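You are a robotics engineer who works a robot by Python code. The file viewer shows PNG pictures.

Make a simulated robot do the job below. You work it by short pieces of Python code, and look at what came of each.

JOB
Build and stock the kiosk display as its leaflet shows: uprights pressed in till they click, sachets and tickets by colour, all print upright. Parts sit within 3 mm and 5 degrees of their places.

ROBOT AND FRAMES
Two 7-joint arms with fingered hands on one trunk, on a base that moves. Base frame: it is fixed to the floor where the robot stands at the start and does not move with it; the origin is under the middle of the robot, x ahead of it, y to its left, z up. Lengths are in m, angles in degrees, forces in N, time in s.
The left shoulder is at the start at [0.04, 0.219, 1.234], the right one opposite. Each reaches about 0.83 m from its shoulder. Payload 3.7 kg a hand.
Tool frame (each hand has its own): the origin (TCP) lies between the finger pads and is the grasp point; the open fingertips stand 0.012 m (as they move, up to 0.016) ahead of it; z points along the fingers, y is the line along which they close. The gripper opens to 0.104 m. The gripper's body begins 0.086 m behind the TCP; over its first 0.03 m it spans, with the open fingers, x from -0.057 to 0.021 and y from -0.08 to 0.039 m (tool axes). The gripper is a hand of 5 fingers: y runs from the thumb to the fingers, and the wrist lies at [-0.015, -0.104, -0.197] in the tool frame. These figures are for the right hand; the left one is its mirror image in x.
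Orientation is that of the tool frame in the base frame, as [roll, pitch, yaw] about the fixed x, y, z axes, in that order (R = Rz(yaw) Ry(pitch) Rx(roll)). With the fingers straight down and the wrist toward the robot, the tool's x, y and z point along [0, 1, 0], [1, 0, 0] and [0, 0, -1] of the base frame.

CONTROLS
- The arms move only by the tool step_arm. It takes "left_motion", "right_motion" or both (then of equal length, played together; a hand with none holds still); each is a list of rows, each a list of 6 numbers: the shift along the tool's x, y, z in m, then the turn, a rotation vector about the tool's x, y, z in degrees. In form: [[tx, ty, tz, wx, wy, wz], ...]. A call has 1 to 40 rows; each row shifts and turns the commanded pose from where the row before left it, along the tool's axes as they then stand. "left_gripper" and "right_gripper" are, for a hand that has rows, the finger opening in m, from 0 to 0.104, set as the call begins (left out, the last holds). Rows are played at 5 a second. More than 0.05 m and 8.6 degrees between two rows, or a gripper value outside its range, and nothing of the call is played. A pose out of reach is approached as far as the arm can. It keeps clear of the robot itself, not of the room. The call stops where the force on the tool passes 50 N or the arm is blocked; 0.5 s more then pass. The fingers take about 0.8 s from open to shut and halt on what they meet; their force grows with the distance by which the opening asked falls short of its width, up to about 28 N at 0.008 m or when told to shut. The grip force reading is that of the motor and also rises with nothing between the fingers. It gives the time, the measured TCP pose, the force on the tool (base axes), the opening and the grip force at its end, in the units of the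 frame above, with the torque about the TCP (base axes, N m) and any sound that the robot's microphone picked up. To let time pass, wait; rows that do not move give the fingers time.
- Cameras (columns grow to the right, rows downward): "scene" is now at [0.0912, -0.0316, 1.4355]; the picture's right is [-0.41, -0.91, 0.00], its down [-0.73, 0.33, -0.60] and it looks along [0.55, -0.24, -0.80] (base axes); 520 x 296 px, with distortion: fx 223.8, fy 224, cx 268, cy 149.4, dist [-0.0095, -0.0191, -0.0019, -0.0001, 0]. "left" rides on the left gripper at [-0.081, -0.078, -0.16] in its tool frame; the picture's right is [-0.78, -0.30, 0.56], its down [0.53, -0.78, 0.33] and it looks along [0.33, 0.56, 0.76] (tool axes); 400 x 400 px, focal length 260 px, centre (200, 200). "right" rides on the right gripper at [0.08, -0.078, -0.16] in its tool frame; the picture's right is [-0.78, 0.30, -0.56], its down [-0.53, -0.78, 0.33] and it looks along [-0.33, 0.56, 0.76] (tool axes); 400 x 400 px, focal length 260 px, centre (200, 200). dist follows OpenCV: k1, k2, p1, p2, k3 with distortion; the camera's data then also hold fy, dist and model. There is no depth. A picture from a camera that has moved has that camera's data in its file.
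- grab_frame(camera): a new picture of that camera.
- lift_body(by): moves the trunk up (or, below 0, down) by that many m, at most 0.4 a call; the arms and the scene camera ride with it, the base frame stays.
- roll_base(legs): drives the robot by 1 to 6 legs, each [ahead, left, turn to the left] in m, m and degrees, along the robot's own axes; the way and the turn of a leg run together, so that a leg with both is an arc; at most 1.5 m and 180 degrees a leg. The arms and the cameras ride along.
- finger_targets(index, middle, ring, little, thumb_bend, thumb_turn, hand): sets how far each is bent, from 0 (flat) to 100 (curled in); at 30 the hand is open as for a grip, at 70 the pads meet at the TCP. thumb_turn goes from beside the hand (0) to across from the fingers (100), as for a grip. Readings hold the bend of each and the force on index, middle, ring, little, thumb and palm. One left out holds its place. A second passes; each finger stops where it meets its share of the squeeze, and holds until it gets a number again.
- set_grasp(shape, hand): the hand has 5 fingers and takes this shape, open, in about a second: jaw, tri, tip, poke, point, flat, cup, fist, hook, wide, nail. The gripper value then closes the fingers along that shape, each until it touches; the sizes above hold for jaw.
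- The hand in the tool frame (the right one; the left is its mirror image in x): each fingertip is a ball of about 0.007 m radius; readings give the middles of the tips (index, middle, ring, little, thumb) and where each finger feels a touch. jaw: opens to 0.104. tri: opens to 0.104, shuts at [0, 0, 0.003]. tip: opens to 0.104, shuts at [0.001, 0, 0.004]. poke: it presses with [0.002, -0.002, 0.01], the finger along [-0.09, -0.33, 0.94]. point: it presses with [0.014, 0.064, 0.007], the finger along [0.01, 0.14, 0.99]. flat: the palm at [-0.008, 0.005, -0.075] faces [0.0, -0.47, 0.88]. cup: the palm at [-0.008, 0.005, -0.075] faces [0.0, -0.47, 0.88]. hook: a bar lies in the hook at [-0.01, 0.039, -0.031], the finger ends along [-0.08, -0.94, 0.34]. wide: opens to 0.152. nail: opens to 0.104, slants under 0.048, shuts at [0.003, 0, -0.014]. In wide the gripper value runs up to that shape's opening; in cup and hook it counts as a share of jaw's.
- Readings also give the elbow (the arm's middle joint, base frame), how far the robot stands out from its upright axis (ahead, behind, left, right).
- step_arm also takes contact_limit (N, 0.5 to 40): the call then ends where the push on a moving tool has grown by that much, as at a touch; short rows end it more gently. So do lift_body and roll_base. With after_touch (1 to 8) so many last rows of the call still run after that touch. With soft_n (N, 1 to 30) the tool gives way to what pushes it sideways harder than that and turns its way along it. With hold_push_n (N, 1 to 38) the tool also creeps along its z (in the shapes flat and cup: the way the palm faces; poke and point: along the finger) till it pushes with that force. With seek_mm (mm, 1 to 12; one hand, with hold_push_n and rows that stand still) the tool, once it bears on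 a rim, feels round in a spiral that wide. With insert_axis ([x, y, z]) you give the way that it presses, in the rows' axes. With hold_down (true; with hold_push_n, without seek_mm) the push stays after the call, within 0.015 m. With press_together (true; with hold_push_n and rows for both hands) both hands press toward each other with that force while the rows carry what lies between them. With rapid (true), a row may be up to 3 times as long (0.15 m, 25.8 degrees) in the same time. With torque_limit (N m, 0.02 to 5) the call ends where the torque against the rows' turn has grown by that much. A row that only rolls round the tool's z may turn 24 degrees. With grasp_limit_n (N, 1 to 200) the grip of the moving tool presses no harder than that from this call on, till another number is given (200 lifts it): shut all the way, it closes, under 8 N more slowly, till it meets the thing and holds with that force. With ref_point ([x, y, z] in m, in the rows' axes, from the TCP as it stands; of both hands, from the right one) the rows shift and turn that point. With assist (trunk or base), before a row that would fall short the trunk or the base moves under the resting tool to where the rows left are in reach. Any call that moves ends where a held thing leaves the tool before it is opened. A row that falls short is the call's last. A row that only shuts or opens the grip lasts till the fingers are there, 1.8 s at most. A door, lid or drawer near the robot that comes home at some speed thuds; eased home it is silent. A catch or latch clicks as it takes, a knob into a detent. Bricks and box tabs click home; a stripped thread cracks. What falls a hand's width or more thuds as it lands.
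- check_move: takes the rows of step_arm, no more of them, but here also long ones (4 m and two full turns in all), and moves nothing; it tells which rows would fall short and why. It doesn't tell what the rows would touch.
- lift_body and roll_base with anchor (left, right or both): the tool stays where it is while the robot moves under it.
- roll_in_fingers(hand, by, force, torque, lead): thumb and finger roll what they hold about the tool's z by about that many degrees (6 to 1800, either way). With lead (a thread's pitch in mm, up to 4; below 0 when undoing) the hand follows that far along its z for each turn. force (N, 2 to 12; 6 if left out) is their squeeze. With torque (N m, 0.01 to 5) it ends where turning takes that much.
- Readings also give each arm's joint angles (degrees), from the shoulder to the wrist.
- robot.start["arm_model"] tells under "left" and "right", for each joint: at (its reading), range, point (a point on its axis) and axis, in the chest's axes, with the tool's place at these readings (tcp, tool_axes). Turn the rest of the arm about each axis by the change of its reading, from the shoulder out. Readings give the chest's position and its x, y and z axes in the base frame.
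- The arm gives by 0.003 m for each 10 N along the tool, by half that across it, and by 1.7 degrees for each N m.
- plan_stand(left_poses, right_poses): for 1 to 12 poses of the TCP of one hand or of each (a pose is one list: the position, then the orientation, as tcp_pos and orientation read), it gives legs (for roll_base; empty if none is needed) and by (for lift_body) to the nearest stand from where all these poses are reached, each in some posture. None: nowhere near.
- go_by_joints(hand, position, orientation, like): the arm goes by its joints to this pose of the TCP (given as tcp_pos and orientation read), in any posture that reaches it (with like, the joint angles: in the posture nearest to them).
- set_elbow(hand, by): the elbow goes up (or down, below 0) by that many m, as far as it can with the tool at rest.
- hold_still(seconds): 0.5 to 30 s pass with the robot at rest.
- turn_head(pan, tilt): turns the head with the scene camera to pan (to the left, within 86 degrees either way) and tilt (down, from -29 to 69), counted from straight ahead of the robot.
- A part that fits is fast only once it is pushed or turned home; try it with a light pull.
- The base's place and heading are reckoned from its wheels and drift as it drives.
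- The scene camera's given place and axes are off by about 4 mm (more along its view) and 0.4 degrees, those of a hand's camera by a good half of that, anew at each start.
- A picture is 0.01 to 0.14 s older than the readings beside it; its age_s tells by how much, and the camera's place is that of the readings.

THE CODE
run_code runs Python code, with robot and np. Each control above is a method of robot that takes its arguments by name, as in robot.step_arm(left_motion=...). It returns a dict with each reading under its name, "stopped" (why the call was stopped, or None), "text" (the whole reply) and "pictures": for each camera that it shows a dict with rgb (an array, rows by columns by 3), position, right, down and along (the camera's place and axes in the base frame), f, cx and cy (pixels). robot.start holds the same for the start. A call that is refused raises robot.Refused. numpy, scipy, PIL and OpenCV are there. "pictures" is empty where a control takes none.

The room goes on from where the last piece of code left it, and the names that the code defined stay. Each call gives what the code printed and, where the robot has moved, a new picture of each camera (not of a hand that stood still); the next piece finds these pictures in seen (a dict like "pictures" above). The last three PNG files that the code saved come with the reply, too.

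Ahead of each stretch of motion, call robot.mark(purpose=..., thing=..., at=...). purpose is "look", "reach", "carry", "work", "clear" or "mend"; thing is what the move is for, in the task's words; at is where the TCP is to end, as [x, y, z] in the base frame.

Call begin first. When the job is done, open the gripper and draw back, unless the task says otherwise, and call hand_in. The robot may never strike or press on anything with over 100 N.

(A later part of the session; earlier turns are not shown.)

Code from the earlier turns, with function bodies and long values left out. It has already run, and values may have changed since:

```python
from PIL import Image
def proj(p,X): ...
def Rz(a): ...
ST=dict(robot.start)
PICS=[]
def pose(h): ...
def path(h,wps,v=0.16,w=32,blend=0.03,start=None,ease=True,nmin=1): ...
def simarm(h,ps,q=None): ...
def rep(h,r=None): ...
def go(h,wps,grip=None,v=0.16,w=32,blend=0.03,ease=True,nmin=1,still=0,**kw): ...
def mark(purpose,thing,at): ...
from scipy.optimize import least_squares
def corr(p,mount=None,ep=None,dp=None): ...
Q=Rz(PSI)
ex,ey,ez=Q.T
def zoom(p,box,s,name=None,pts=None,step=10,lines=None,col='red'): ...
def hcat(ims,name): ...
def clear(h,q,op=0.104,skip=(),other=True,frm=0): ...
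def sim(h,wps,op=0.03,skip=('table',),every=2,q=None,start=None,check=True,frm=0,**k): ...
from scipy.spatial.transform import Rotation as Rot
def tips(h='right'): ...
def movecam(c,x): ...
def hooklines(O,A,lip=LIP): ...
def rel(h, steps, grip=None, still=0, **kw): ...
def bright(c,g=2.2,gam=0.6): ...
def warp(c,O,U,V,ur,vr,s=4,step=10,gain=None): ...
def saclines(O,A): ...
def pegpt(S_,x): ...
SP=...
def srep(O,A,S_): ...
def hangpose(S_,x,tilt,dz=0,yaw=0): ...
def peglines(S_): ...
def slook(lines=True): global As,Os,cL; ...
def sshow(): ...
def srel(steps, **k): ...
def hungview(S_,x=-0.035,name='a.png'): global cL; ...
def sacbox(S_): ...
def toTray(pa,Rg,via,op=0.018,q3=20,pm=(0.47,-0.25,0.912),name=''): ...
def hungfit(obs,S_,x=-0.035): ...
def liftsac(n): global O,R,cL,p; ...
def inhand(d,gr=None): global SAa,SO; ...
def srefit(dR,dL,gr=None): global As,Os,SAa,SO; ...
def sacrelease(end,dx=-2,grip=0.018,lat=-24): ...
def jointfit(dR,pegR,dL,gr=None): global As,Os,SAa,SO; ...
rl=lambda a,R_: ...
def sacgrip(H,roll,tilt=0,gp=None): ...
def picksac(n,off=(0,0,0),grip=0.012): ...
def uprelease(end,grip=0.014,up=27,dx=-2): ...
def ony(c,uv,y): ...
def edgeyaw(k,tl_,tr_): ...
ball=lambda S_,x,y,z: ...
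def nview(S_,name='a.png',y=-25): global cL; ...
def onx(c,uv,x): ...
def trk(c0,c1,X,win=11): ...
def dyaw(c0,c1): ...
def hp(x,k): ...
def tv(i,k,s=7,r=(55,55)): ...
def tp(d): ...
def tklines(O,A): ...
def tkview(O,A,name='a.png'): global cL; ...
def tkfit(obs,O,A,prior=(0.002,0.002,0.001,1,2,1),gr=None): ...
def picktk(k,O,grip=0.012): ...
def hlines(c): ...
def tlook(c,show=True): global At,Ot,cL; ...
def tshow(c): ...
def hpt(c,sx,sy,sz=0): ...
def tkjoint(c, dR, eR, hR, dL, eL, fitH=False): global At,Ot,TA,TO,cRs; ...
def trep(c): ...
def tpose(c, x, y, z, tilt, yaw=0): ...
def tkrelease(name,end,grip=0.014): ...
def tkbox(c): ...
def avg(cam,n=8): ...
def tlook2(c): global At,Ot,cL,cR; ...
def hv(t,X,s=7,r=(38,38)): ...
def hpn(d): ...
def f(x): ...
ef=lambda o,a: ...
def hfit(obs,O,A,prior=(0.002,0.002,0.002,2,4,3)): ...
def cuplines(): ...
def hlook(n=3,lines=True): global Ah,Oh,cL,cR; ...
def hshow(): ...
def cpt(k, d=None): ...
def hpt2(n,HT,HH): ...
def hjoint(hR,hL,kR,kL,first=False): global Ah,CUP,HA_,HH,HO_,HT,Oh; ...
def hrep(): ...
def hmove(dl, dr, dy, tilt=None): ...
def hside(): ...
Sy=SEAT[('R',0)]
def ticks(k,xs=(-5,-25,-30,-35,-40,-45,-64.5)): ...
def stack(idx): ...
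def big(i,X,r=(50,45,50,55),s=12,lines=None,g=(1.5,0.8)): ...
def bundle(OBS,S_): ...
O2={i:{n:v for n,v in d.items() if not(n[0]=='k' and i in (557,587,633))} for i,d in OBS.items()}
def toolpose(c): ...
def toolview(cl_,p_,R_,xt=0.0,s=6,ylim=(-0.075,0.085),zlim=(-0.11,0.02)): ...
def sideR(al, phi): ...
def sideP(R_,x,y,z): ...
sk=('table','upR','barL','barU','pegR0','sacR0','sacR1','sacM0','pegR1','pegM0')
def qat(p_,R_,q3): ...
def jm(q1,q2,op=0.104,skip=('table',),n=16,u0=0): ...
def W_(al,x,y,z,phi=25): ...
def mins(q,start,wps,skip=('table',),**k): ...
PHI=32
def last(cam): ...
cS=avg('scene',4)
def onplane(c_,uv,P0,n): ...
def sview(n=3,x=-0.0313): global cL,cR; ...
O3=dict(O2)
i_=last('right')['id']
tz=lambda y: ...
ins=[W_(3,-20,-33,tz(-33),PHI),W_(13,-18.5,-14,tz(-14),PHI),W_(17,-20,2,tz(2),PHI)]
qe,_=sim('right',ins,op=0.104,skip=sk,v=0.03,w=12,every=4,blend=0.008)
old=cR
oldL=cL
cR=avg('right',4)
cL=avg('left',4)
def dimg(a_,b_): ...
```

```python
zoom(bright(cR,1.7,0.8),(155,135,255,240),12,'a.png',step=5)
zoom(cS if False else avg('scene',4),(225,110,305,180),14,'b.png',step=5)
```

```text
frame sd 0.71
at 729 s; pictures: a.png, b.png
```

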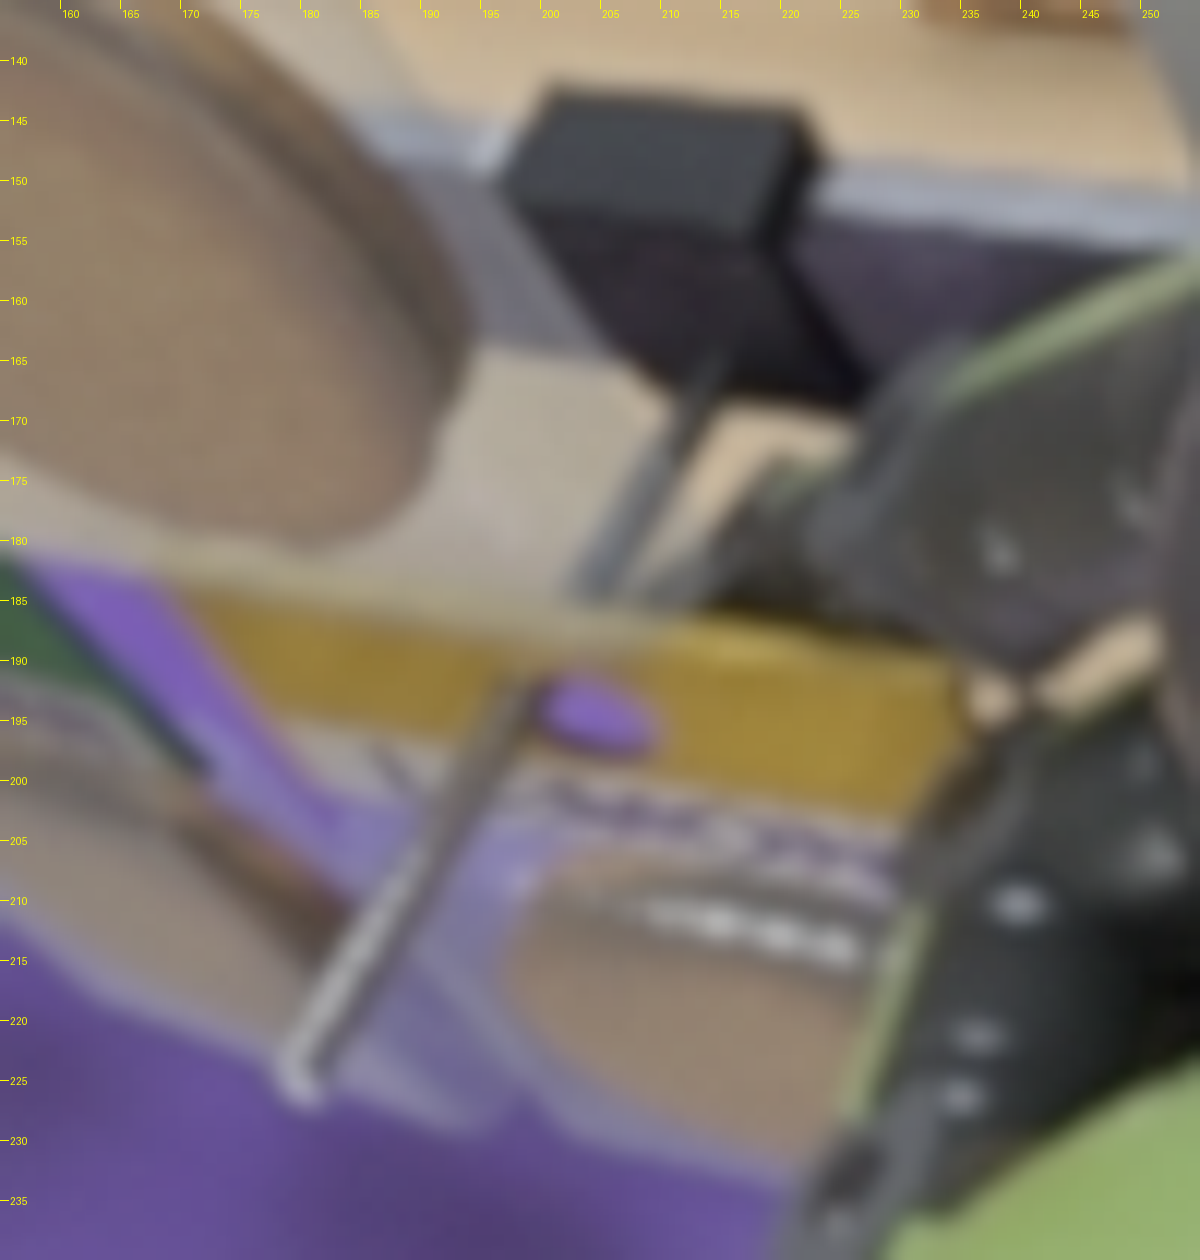

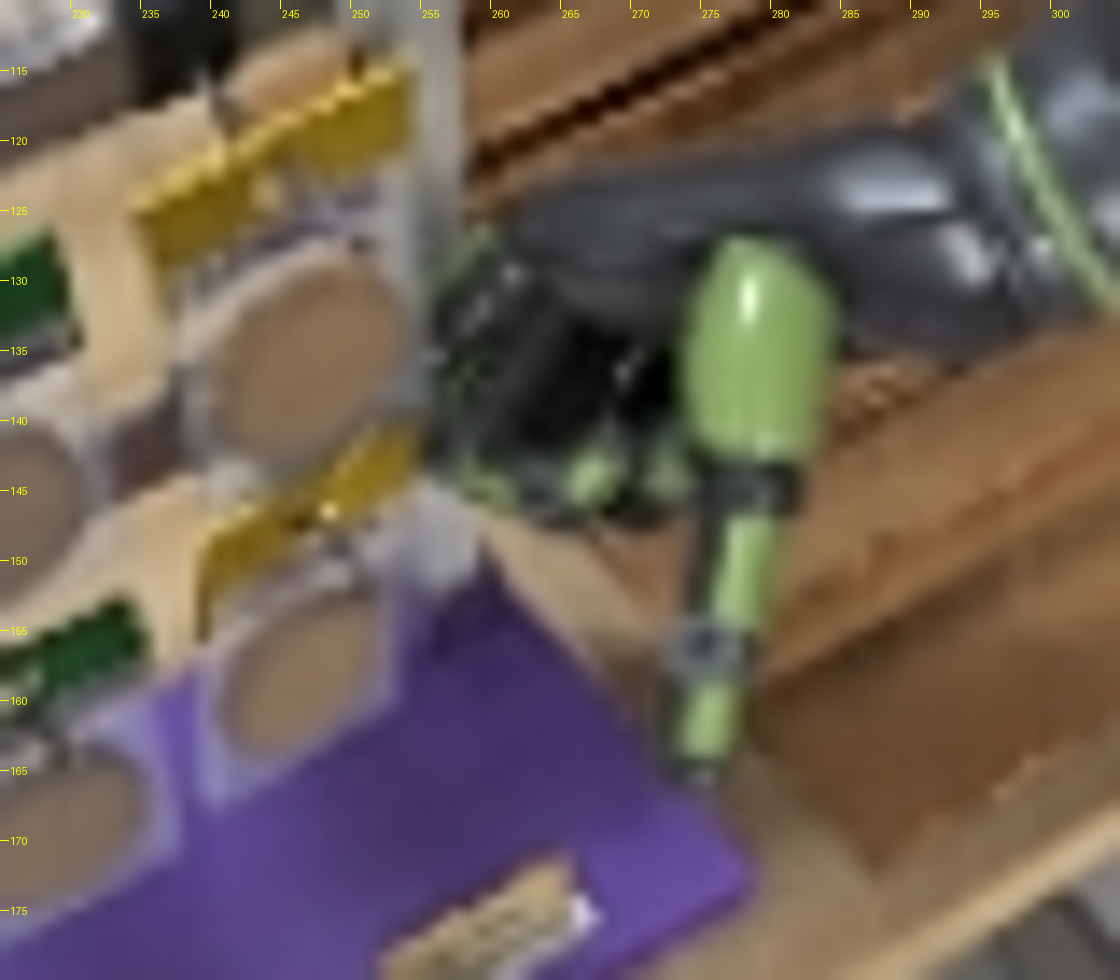

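```python
KP={'kL':(-5,10,0),'kR':(-5,-10,0),'kbL':(5,10,0),'kbR':(5,-10,0),'kBL':(-5,10,-25.5),'tip':(-64.5,0,-13)}
def cardfit(c_,d,S_=Sy,x0=-0.033,prior_pitch=6):
    O0=pegpt(S_,x0)-[0,0,0.004]
    def pts(x):
        o=O0+Q@x[:3]; a=Q@Rot.from_rotvec(x[3:6]).as_matrix(); P={n:o+a@np.array(v) for n,v in SP.items()}
        P.update({n:S_+Q@np.array(v)/1e3 for n,v in KP.items()}); return P,o,a
    def f(x):
        P,o,a=pts(x); c=movecam(c_,x[6:12]); v=(o-pegpt(S_,(o-S_)@ex))@Q
        return np.concatenate([(proj(c,P[n])-uv)/0.5 for n,uv in d.items()]+[x[6:9]/0.002,x[9:12]/0.005,[(np.hypot(v[1],v[2])-0.0045)/0.0004,v[1]/0.003,x[4]/np.radians(prior_pitch)]])
    so=least_squares(f,np.zeros(12),loss='soft_l1',x_scale=0.001); P,o,a=pts(so.x); print(so.fun[:2*len(d)].round(1))
    c=movecam(c_,so.x[6:12]); e_=Rot.from_matrix(Q.T@a).as_euler('xyz',degrees=True)
    off=(c['position']-c_['position'])+np.cross(so.x[9:12],o-c_['position'])
    print('hole',((o-S_)@Q*1e3).round(1),'rpy',e_.round(1),'cam offset at card',(off@Q*1e3).round(1),'finger tip',((tips()[0]+off-S_)@Q*1e3).round(1)); return o,a,c
o_,a_,c_=cardfit(cR,dict(TL=(167.3,182),TR=(234.6,190.3),lTL=(178.7,194.6),BL=(182.5,201.5),H=(204,193.8),tip=(180,225),kL=(196.3,150.5),kR=(217.6,153.5),kbL=(200.7,142),kbR=(221.5,143.5),kBL=(209.5,168)))
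cl0=PICS[674] if PICS[674]['cam']=='left' else [c for c in PICS if c['cam']=='left' and abs(c['t']-697.1)<0.1][-1]
hcat([zoom(corr(cl0),(250,90,320,200),9,step=10),zoom(cL,(250,90,320,200),9,step=10)],'a.png')
zoom(bright(c_,1.7,0.8),(155,135,255,240),10,'b.png',step=5,lines=saclines(o_,a_)+peglines(Sy)+hooklines(Sy,Q))
```

```text
[-0.7 -0.6  0.6 -0.3  0.7  0.5  0.2 -0.4 -1.2  0.8 -0.8 -0.4  0.5  1.2 -1.5 -0.2  2.5 -0.8  1.5 -0.4 -0.7  3. ]
hole [-30.8  -0.6 -20.6] rpy [ 6.2 -1.6  7.7] cam offset at card [ 0.3 -1.6  0.9] finger tip [-18.7   0.5 -32.3]
at 729 s; pictures: a.png, b.png
```

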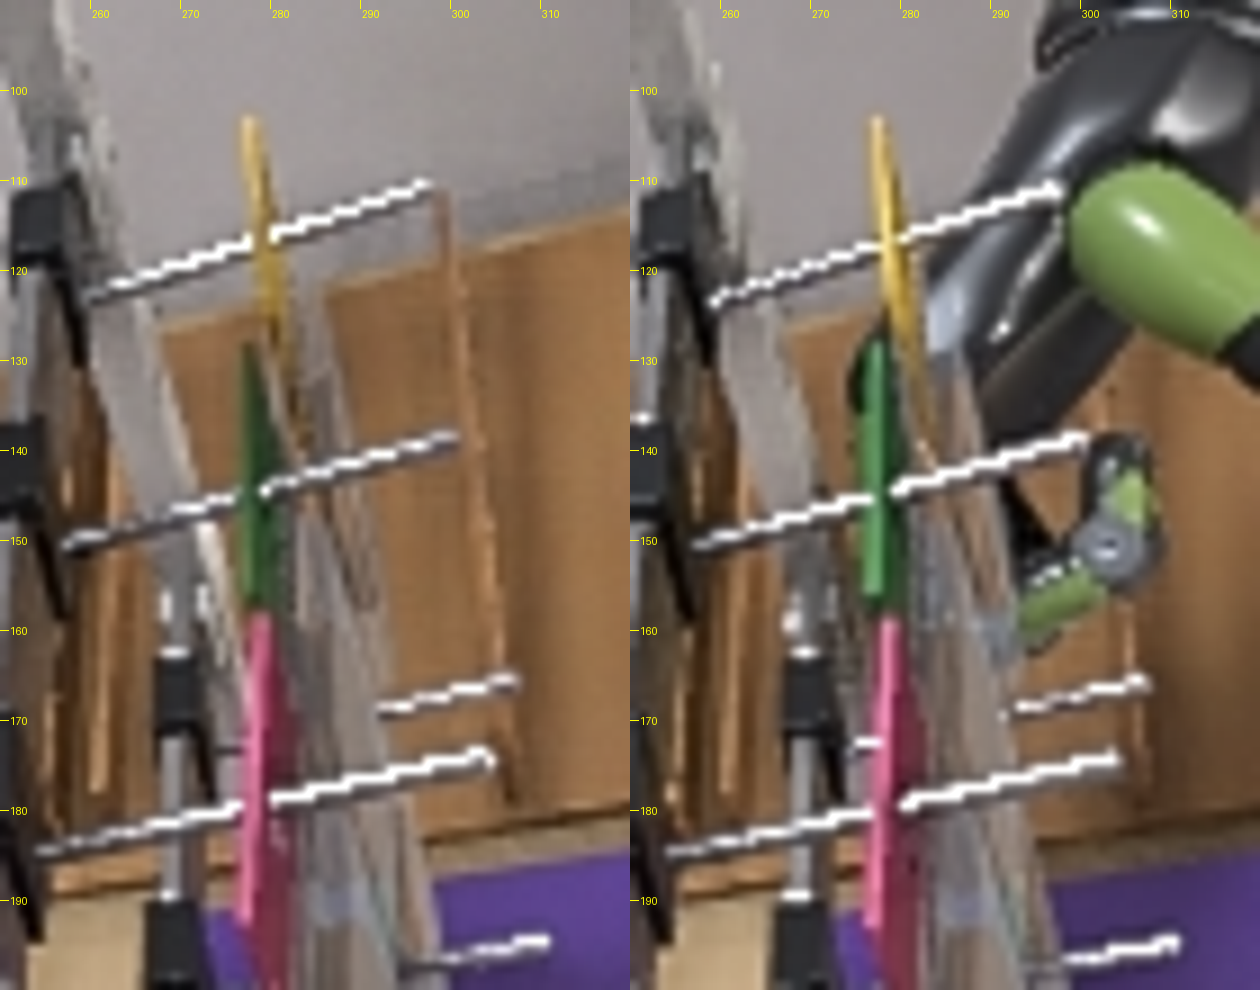

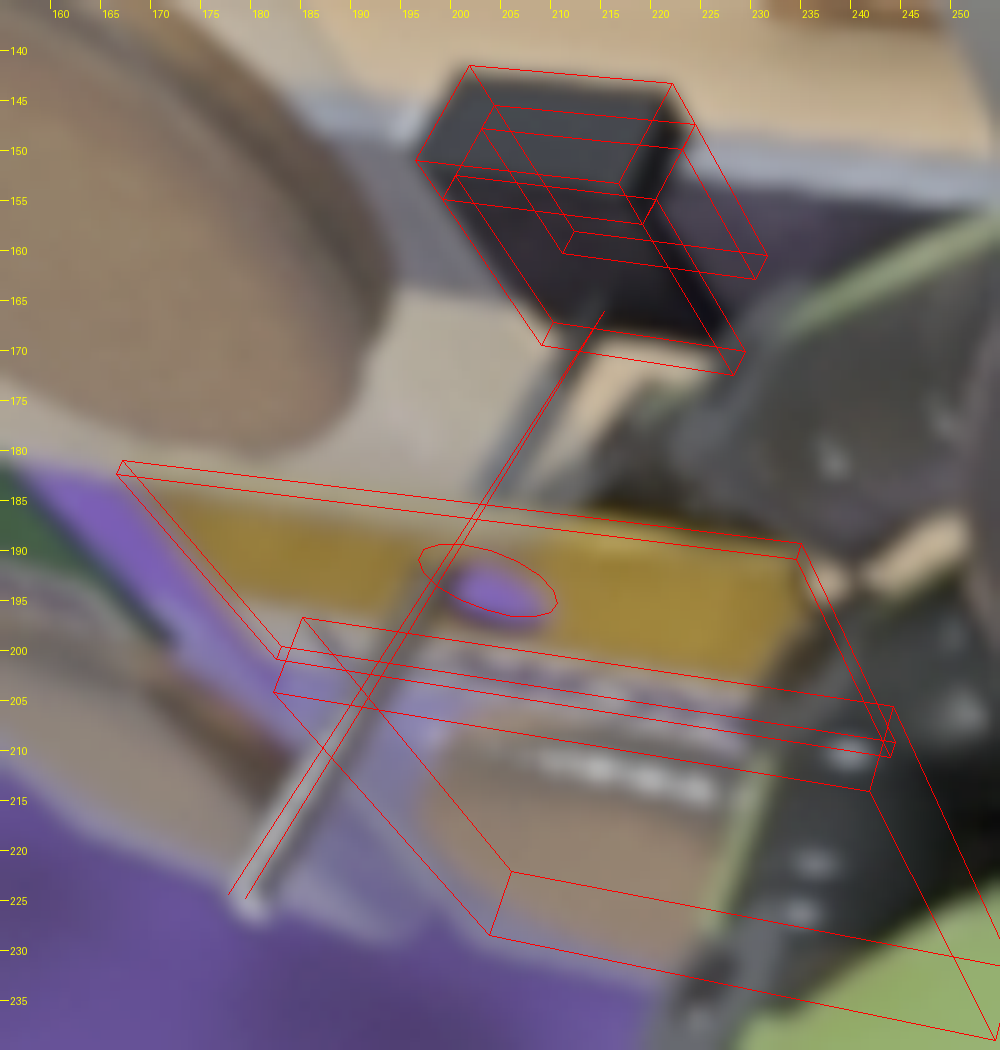

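```python
T=tips()[0]; p,R=pose('right')
mark('work','lower yellow sachet',p-ex*0.0085)
r=rel('right',[[-8.5,0.3,0,0,0,1.5]],piv=T,v=0.008,w=4,still=2,contact_limit=3)
sview(x=-0.035); zoom(bright(cR,1.7,0.8),(155,125,255,235),11,'c.png',step=5)
```

```text
right t 732.0 stop: None p [0.5069, -0.1433, 0.8934] o [-162.7, -58.3, 89.1] F [-0.1, -1.0, -0.7] M [0.02, 0.02, -0.01] w 0.0937 g 0.0 ff [0.0, 0.0, 0.0, 0.1, 0.0, 0.0] 
   q [19.7, 29.9, -8.8, 80.6, 89.9, -81.9, 1.1] E [0.1738, -0.2761, 0.9767]
   >> right joints allow a turn about the tool's z of: [140.0, -70.0]
frame sd 6.9
frame sd 2.38
tip [-27.9   2.4 -33.1] (0.029, 'post:26')
at 735 s; pictures: scene, right, a.png, b.png, c.png
```

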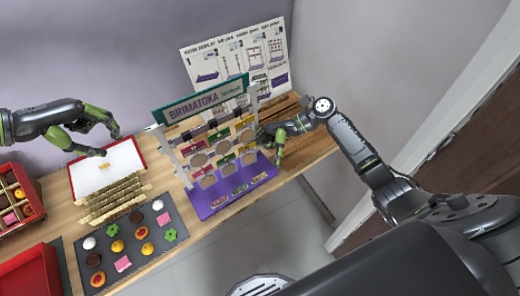

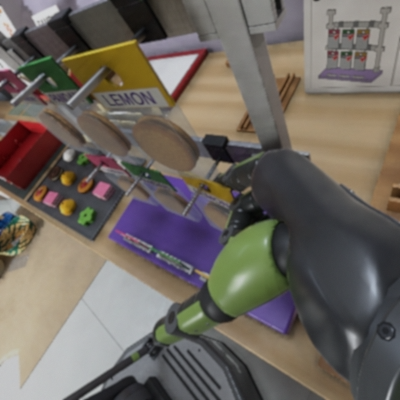

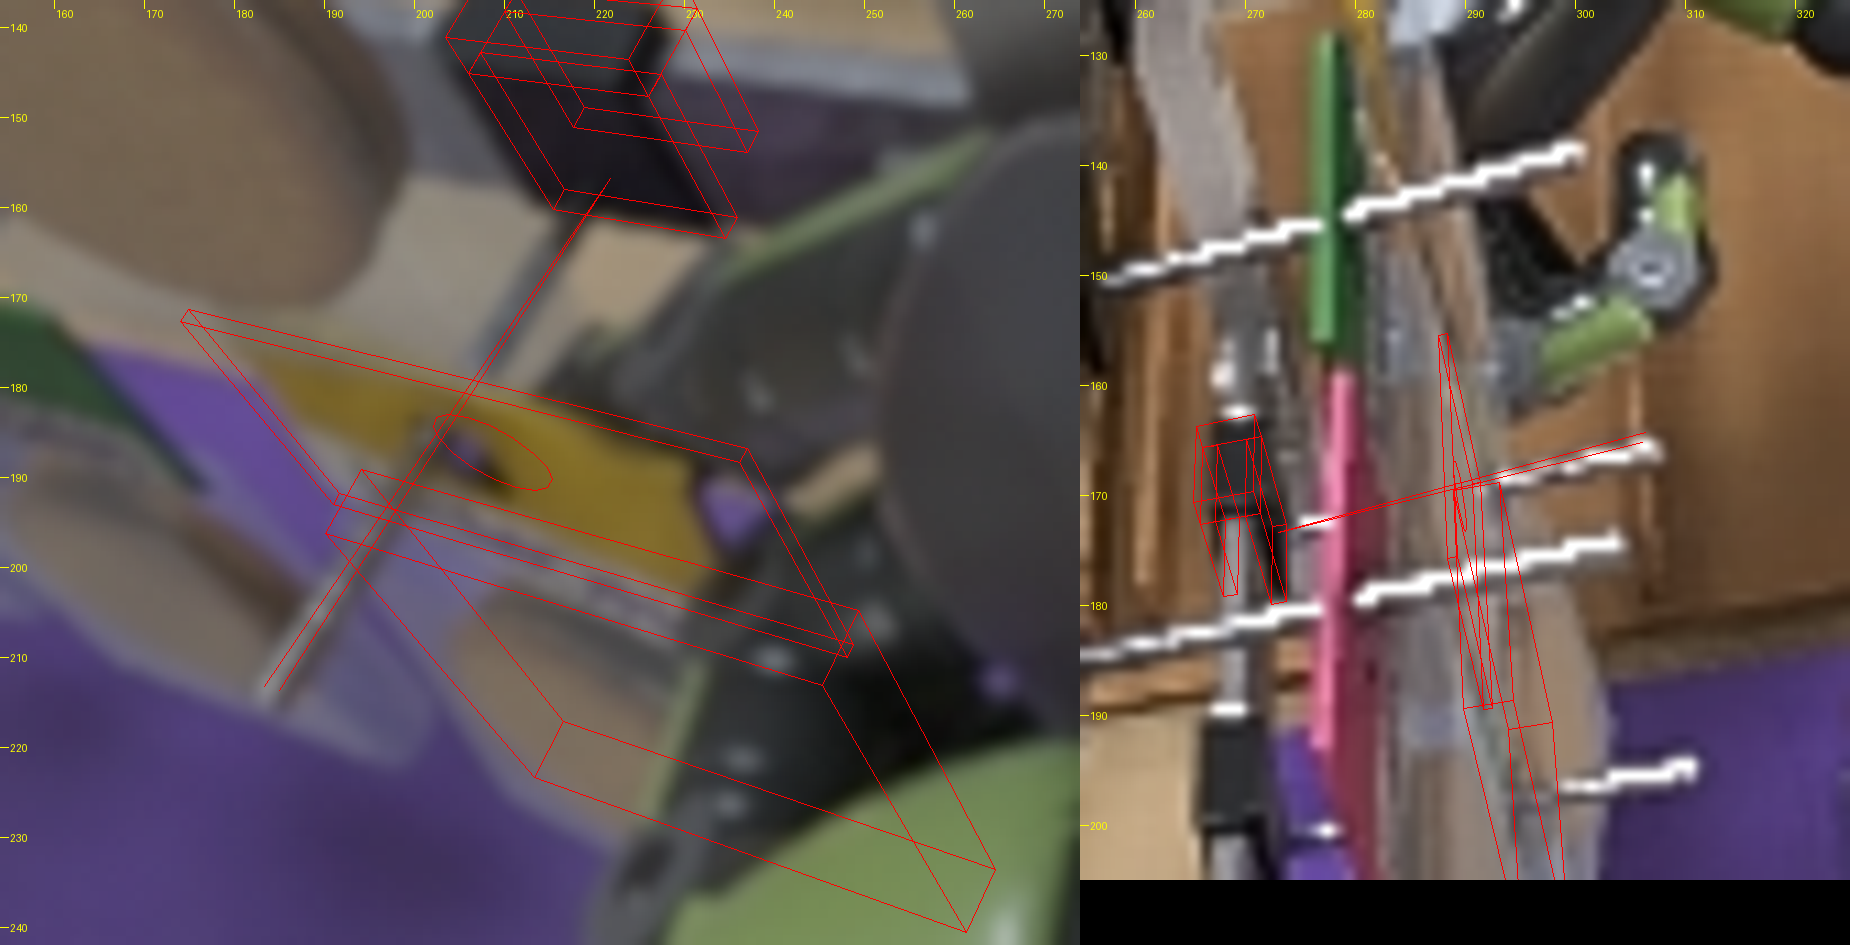

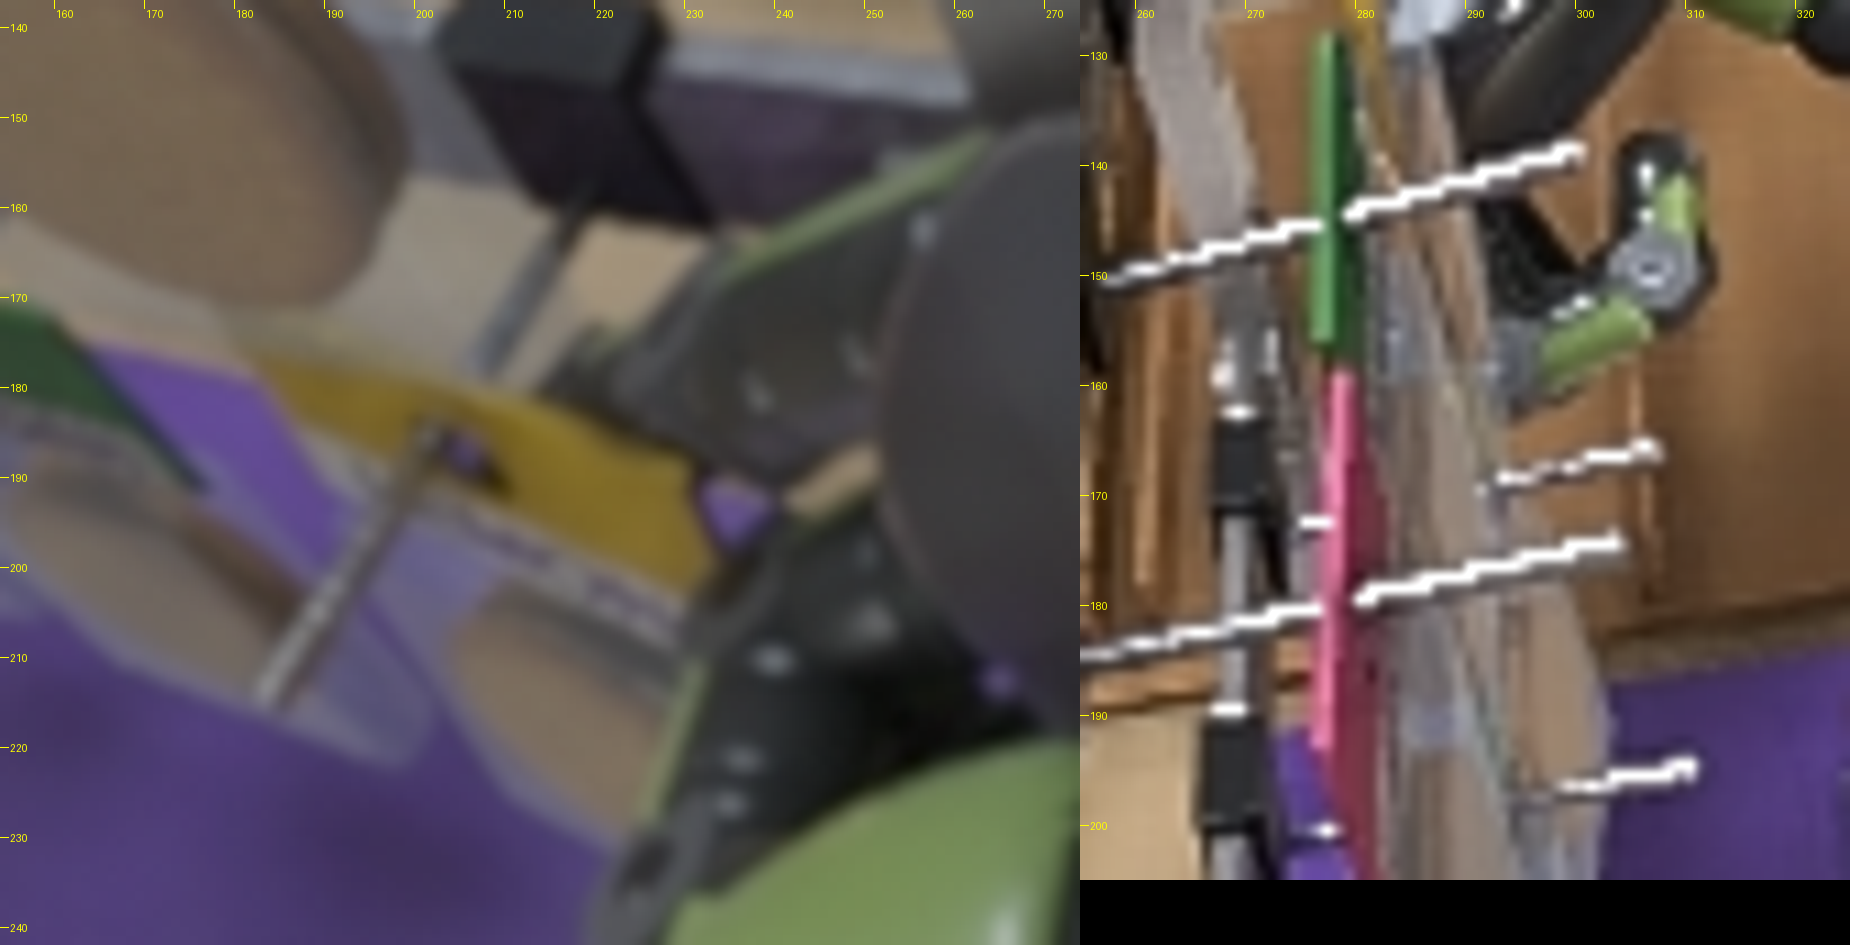

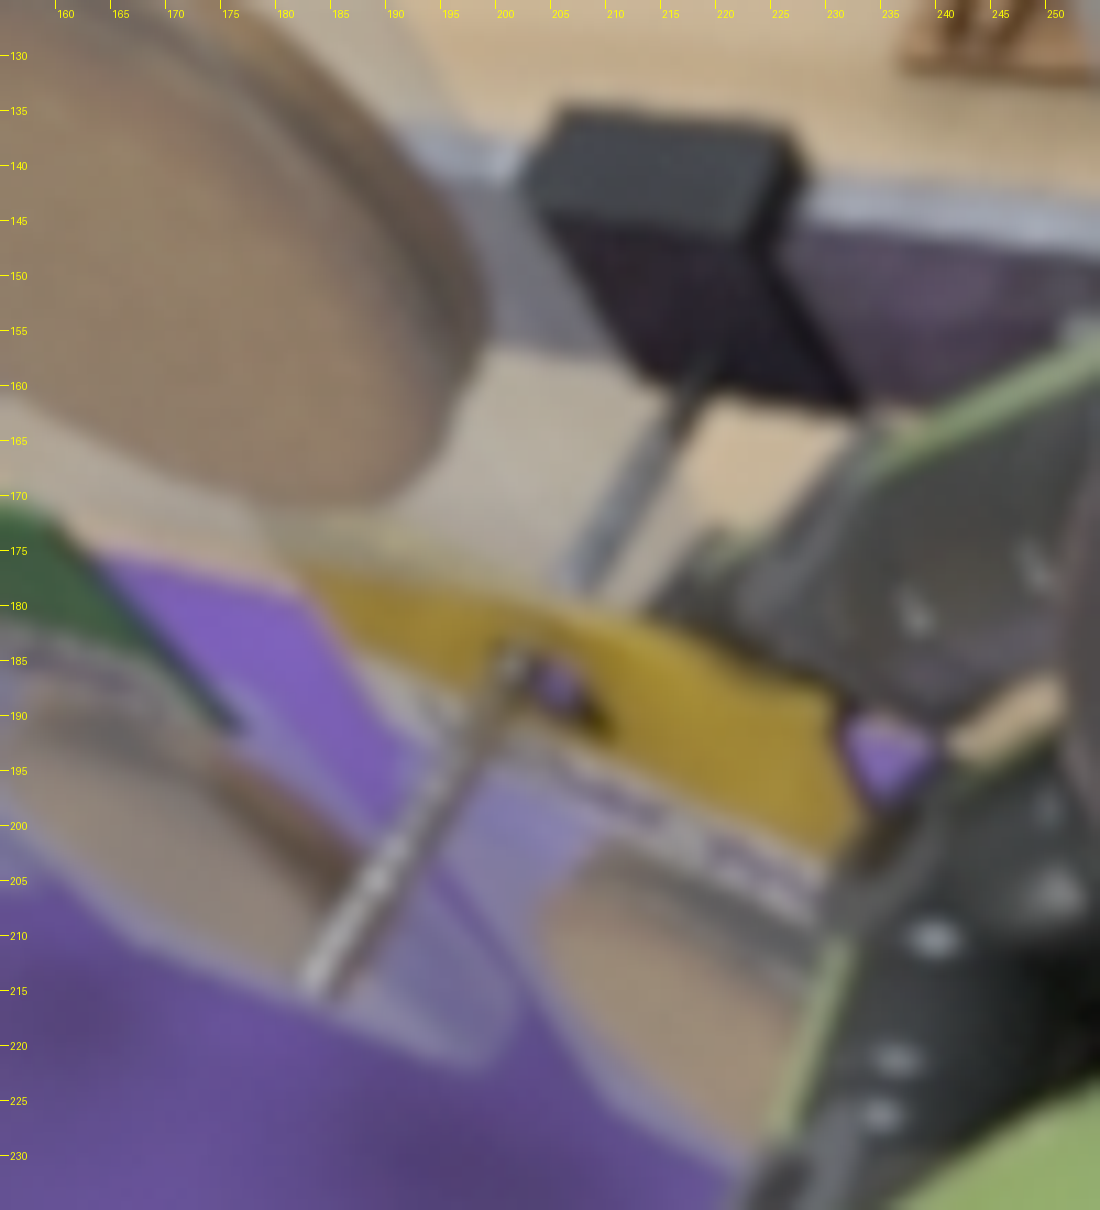

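```python
o_,a_,c_=cardfit(cR,dict(TL=(177.3,170.7),TR=(230.9,188.2),lTL=(187,183.6),BL=(190.3,190.6),H=(205.9,187.7),pL=(210,225),tip=(183.9,215),kL=(202.3,141.8),kR=(223,145.5),kbL=(205.9,134.1),kbR=(226.6,136.4),kBL=(214.1,160)),prior_pitch=15)
zoom(bright(c_,1.7,0.8),(155,125,255,235),11,'b.png',step=5,lines=saclines(o_,a_)+peglines(Sy)+hooklines(Sy,Q))
print('pivot x',((o_+a_@[0,0,0.006]-Sy)@Q*1e3).round(1))
zoom(avg('scene',3),(225,110,305,180),14,'a.png',step=5)
```

```text
[-2.3 -5.9  0.6  0.8 -0.3 -0.   0.5  1.1 -0.2 -1.1  0.4  0.2  0.1 -0.6 -0.6  2.6 -2.1  0.1  3.2 -0.5  1.7 -1.3 -0.3  3.6]
hole [-32.7   0.1 -20.6] rpy [ 1.1  5.1 -6.5] cam offset at card [ 0.4 -2.5  2.3] finger tip [-27.5  -0.1 -30.8]
pivot x [-32.2  -0.1 -14.6]
frame sd 0.64
at 738 s; pictures: b.png, a.png
```

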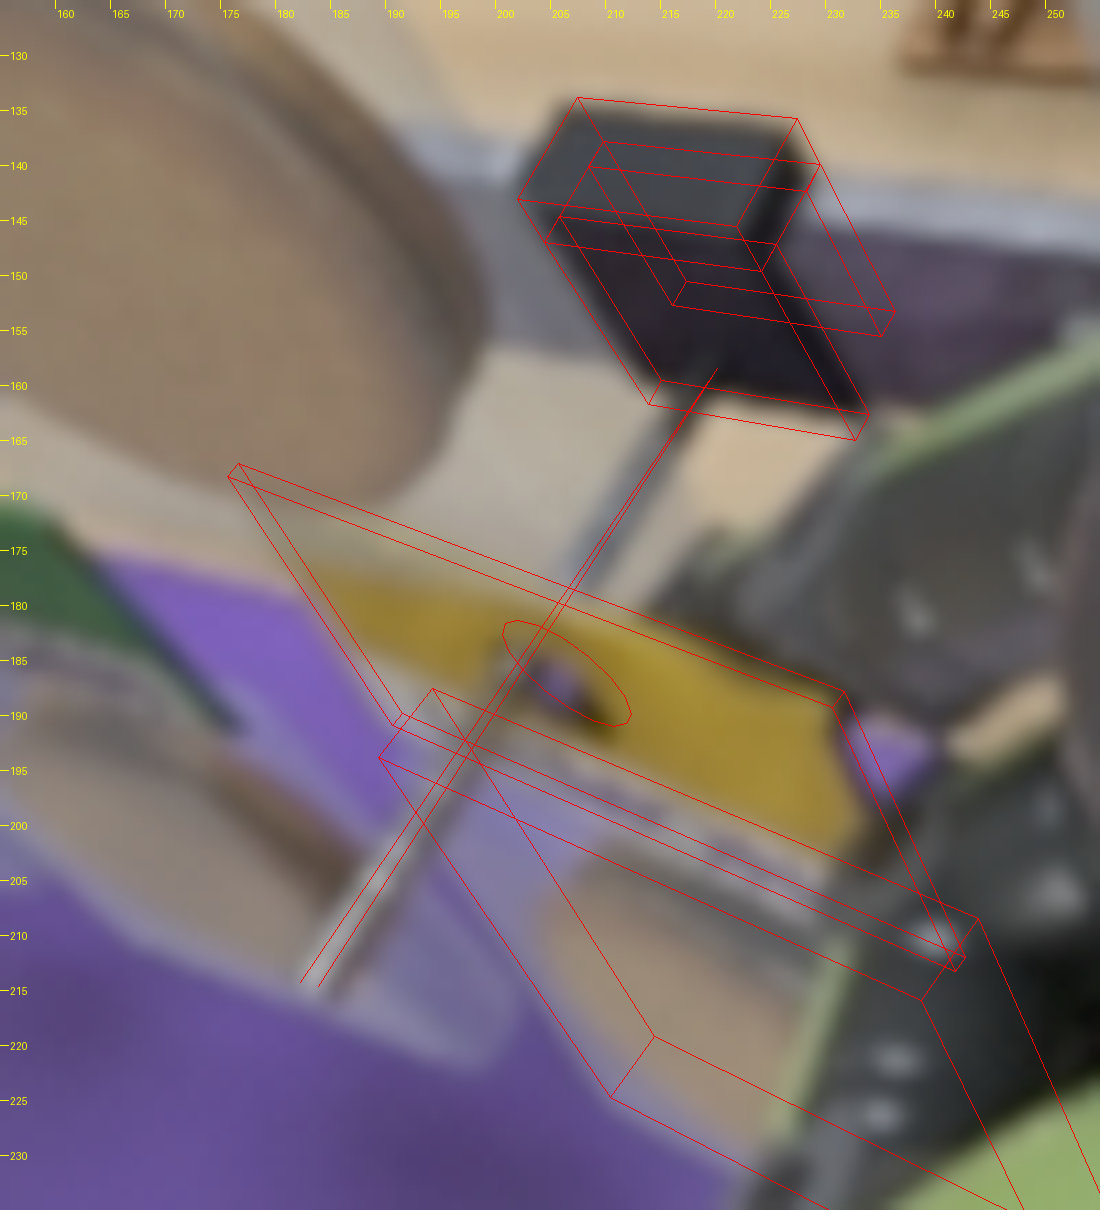

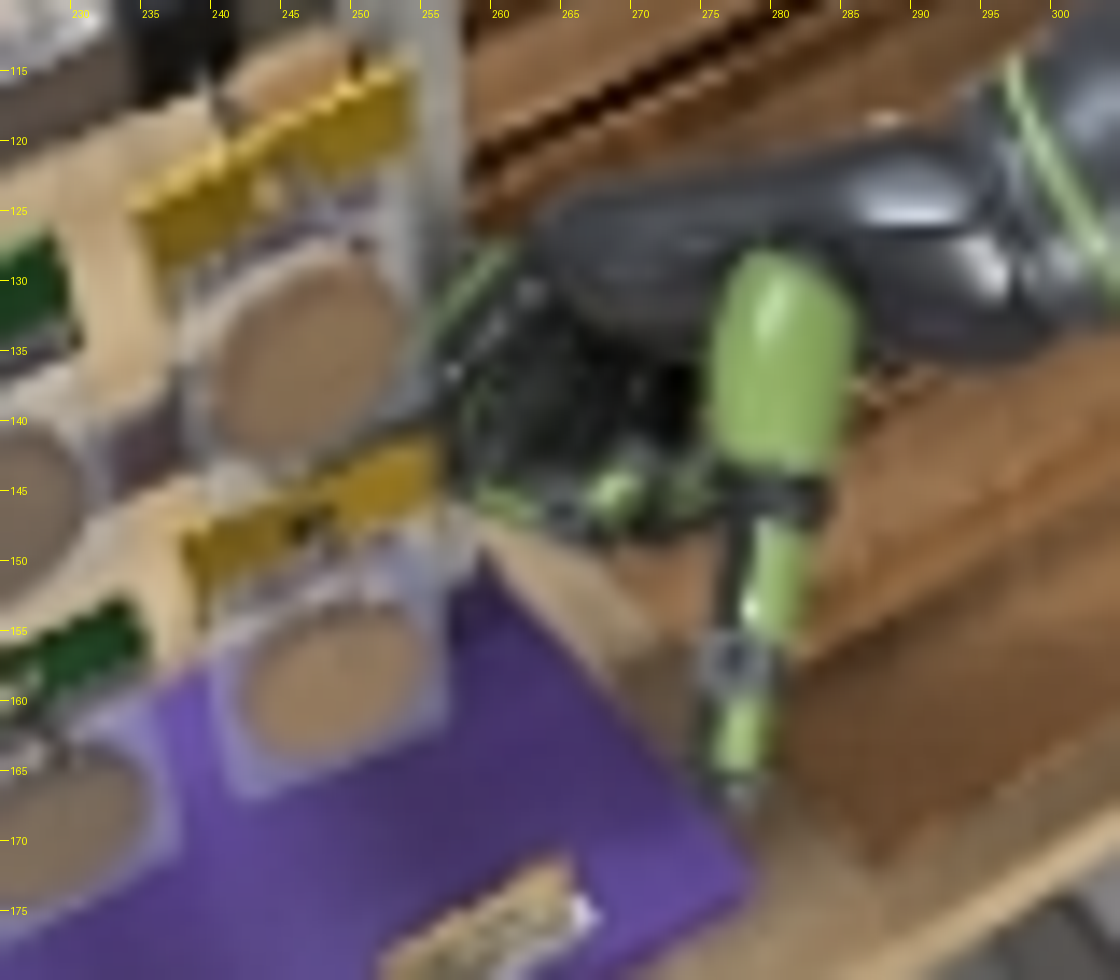

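```python
T=tips()[0]; p,R=pose('right')
Rw=Q@Rz(5)@Q.T; pe=T+Rw@(p-T)-ex*0.0028
o=simarm('right',path('right',[(pe,Rw@R)])); print(o[-1][0].round(),clear('right',o[-1][0],0.104,sk))
mark('work','lower yellow sachet',pe)
r=rel('right',[[-2.8,0.4,0,0,0,5]],piv=T,v=0.008,w=4,still=2,contact_limit=3)
sview(x=-0.035); zoom(bright(cR,1.7,0.8),(155,120,255,230),11,'c.png',step=5)
```

```text
[ 23.  30. -11.  75.  91. -86.  -3.] (0.029, 'post:26')
right t 741.3 stop: None p [0.5066, -0.1478, 0.8921] o [-162.4, -58.2, 94.0] F [-0.5, 1.1, 0.0] M [-0.02, -0.03, 0.01] w 0.0937 g 0.1 ff [0.1, 0.1, 0.0, 0.0, 0.0, 0.0] 
   q [23.4, 29.7, -10.7, 75.6, 91.1, -86.4, -3.2] E [0.1928, -0.2792, 0.9829]
   >> right joints allow a turn about the tool's z of: [140.0, -60.0]
frame sd 0.88
frame sd 1.61
tip [-29.8   2.7 -34.6] (0.028, 'post:26')
at 745 s; pictures: scene, right, a.png, b.png, c.png
```

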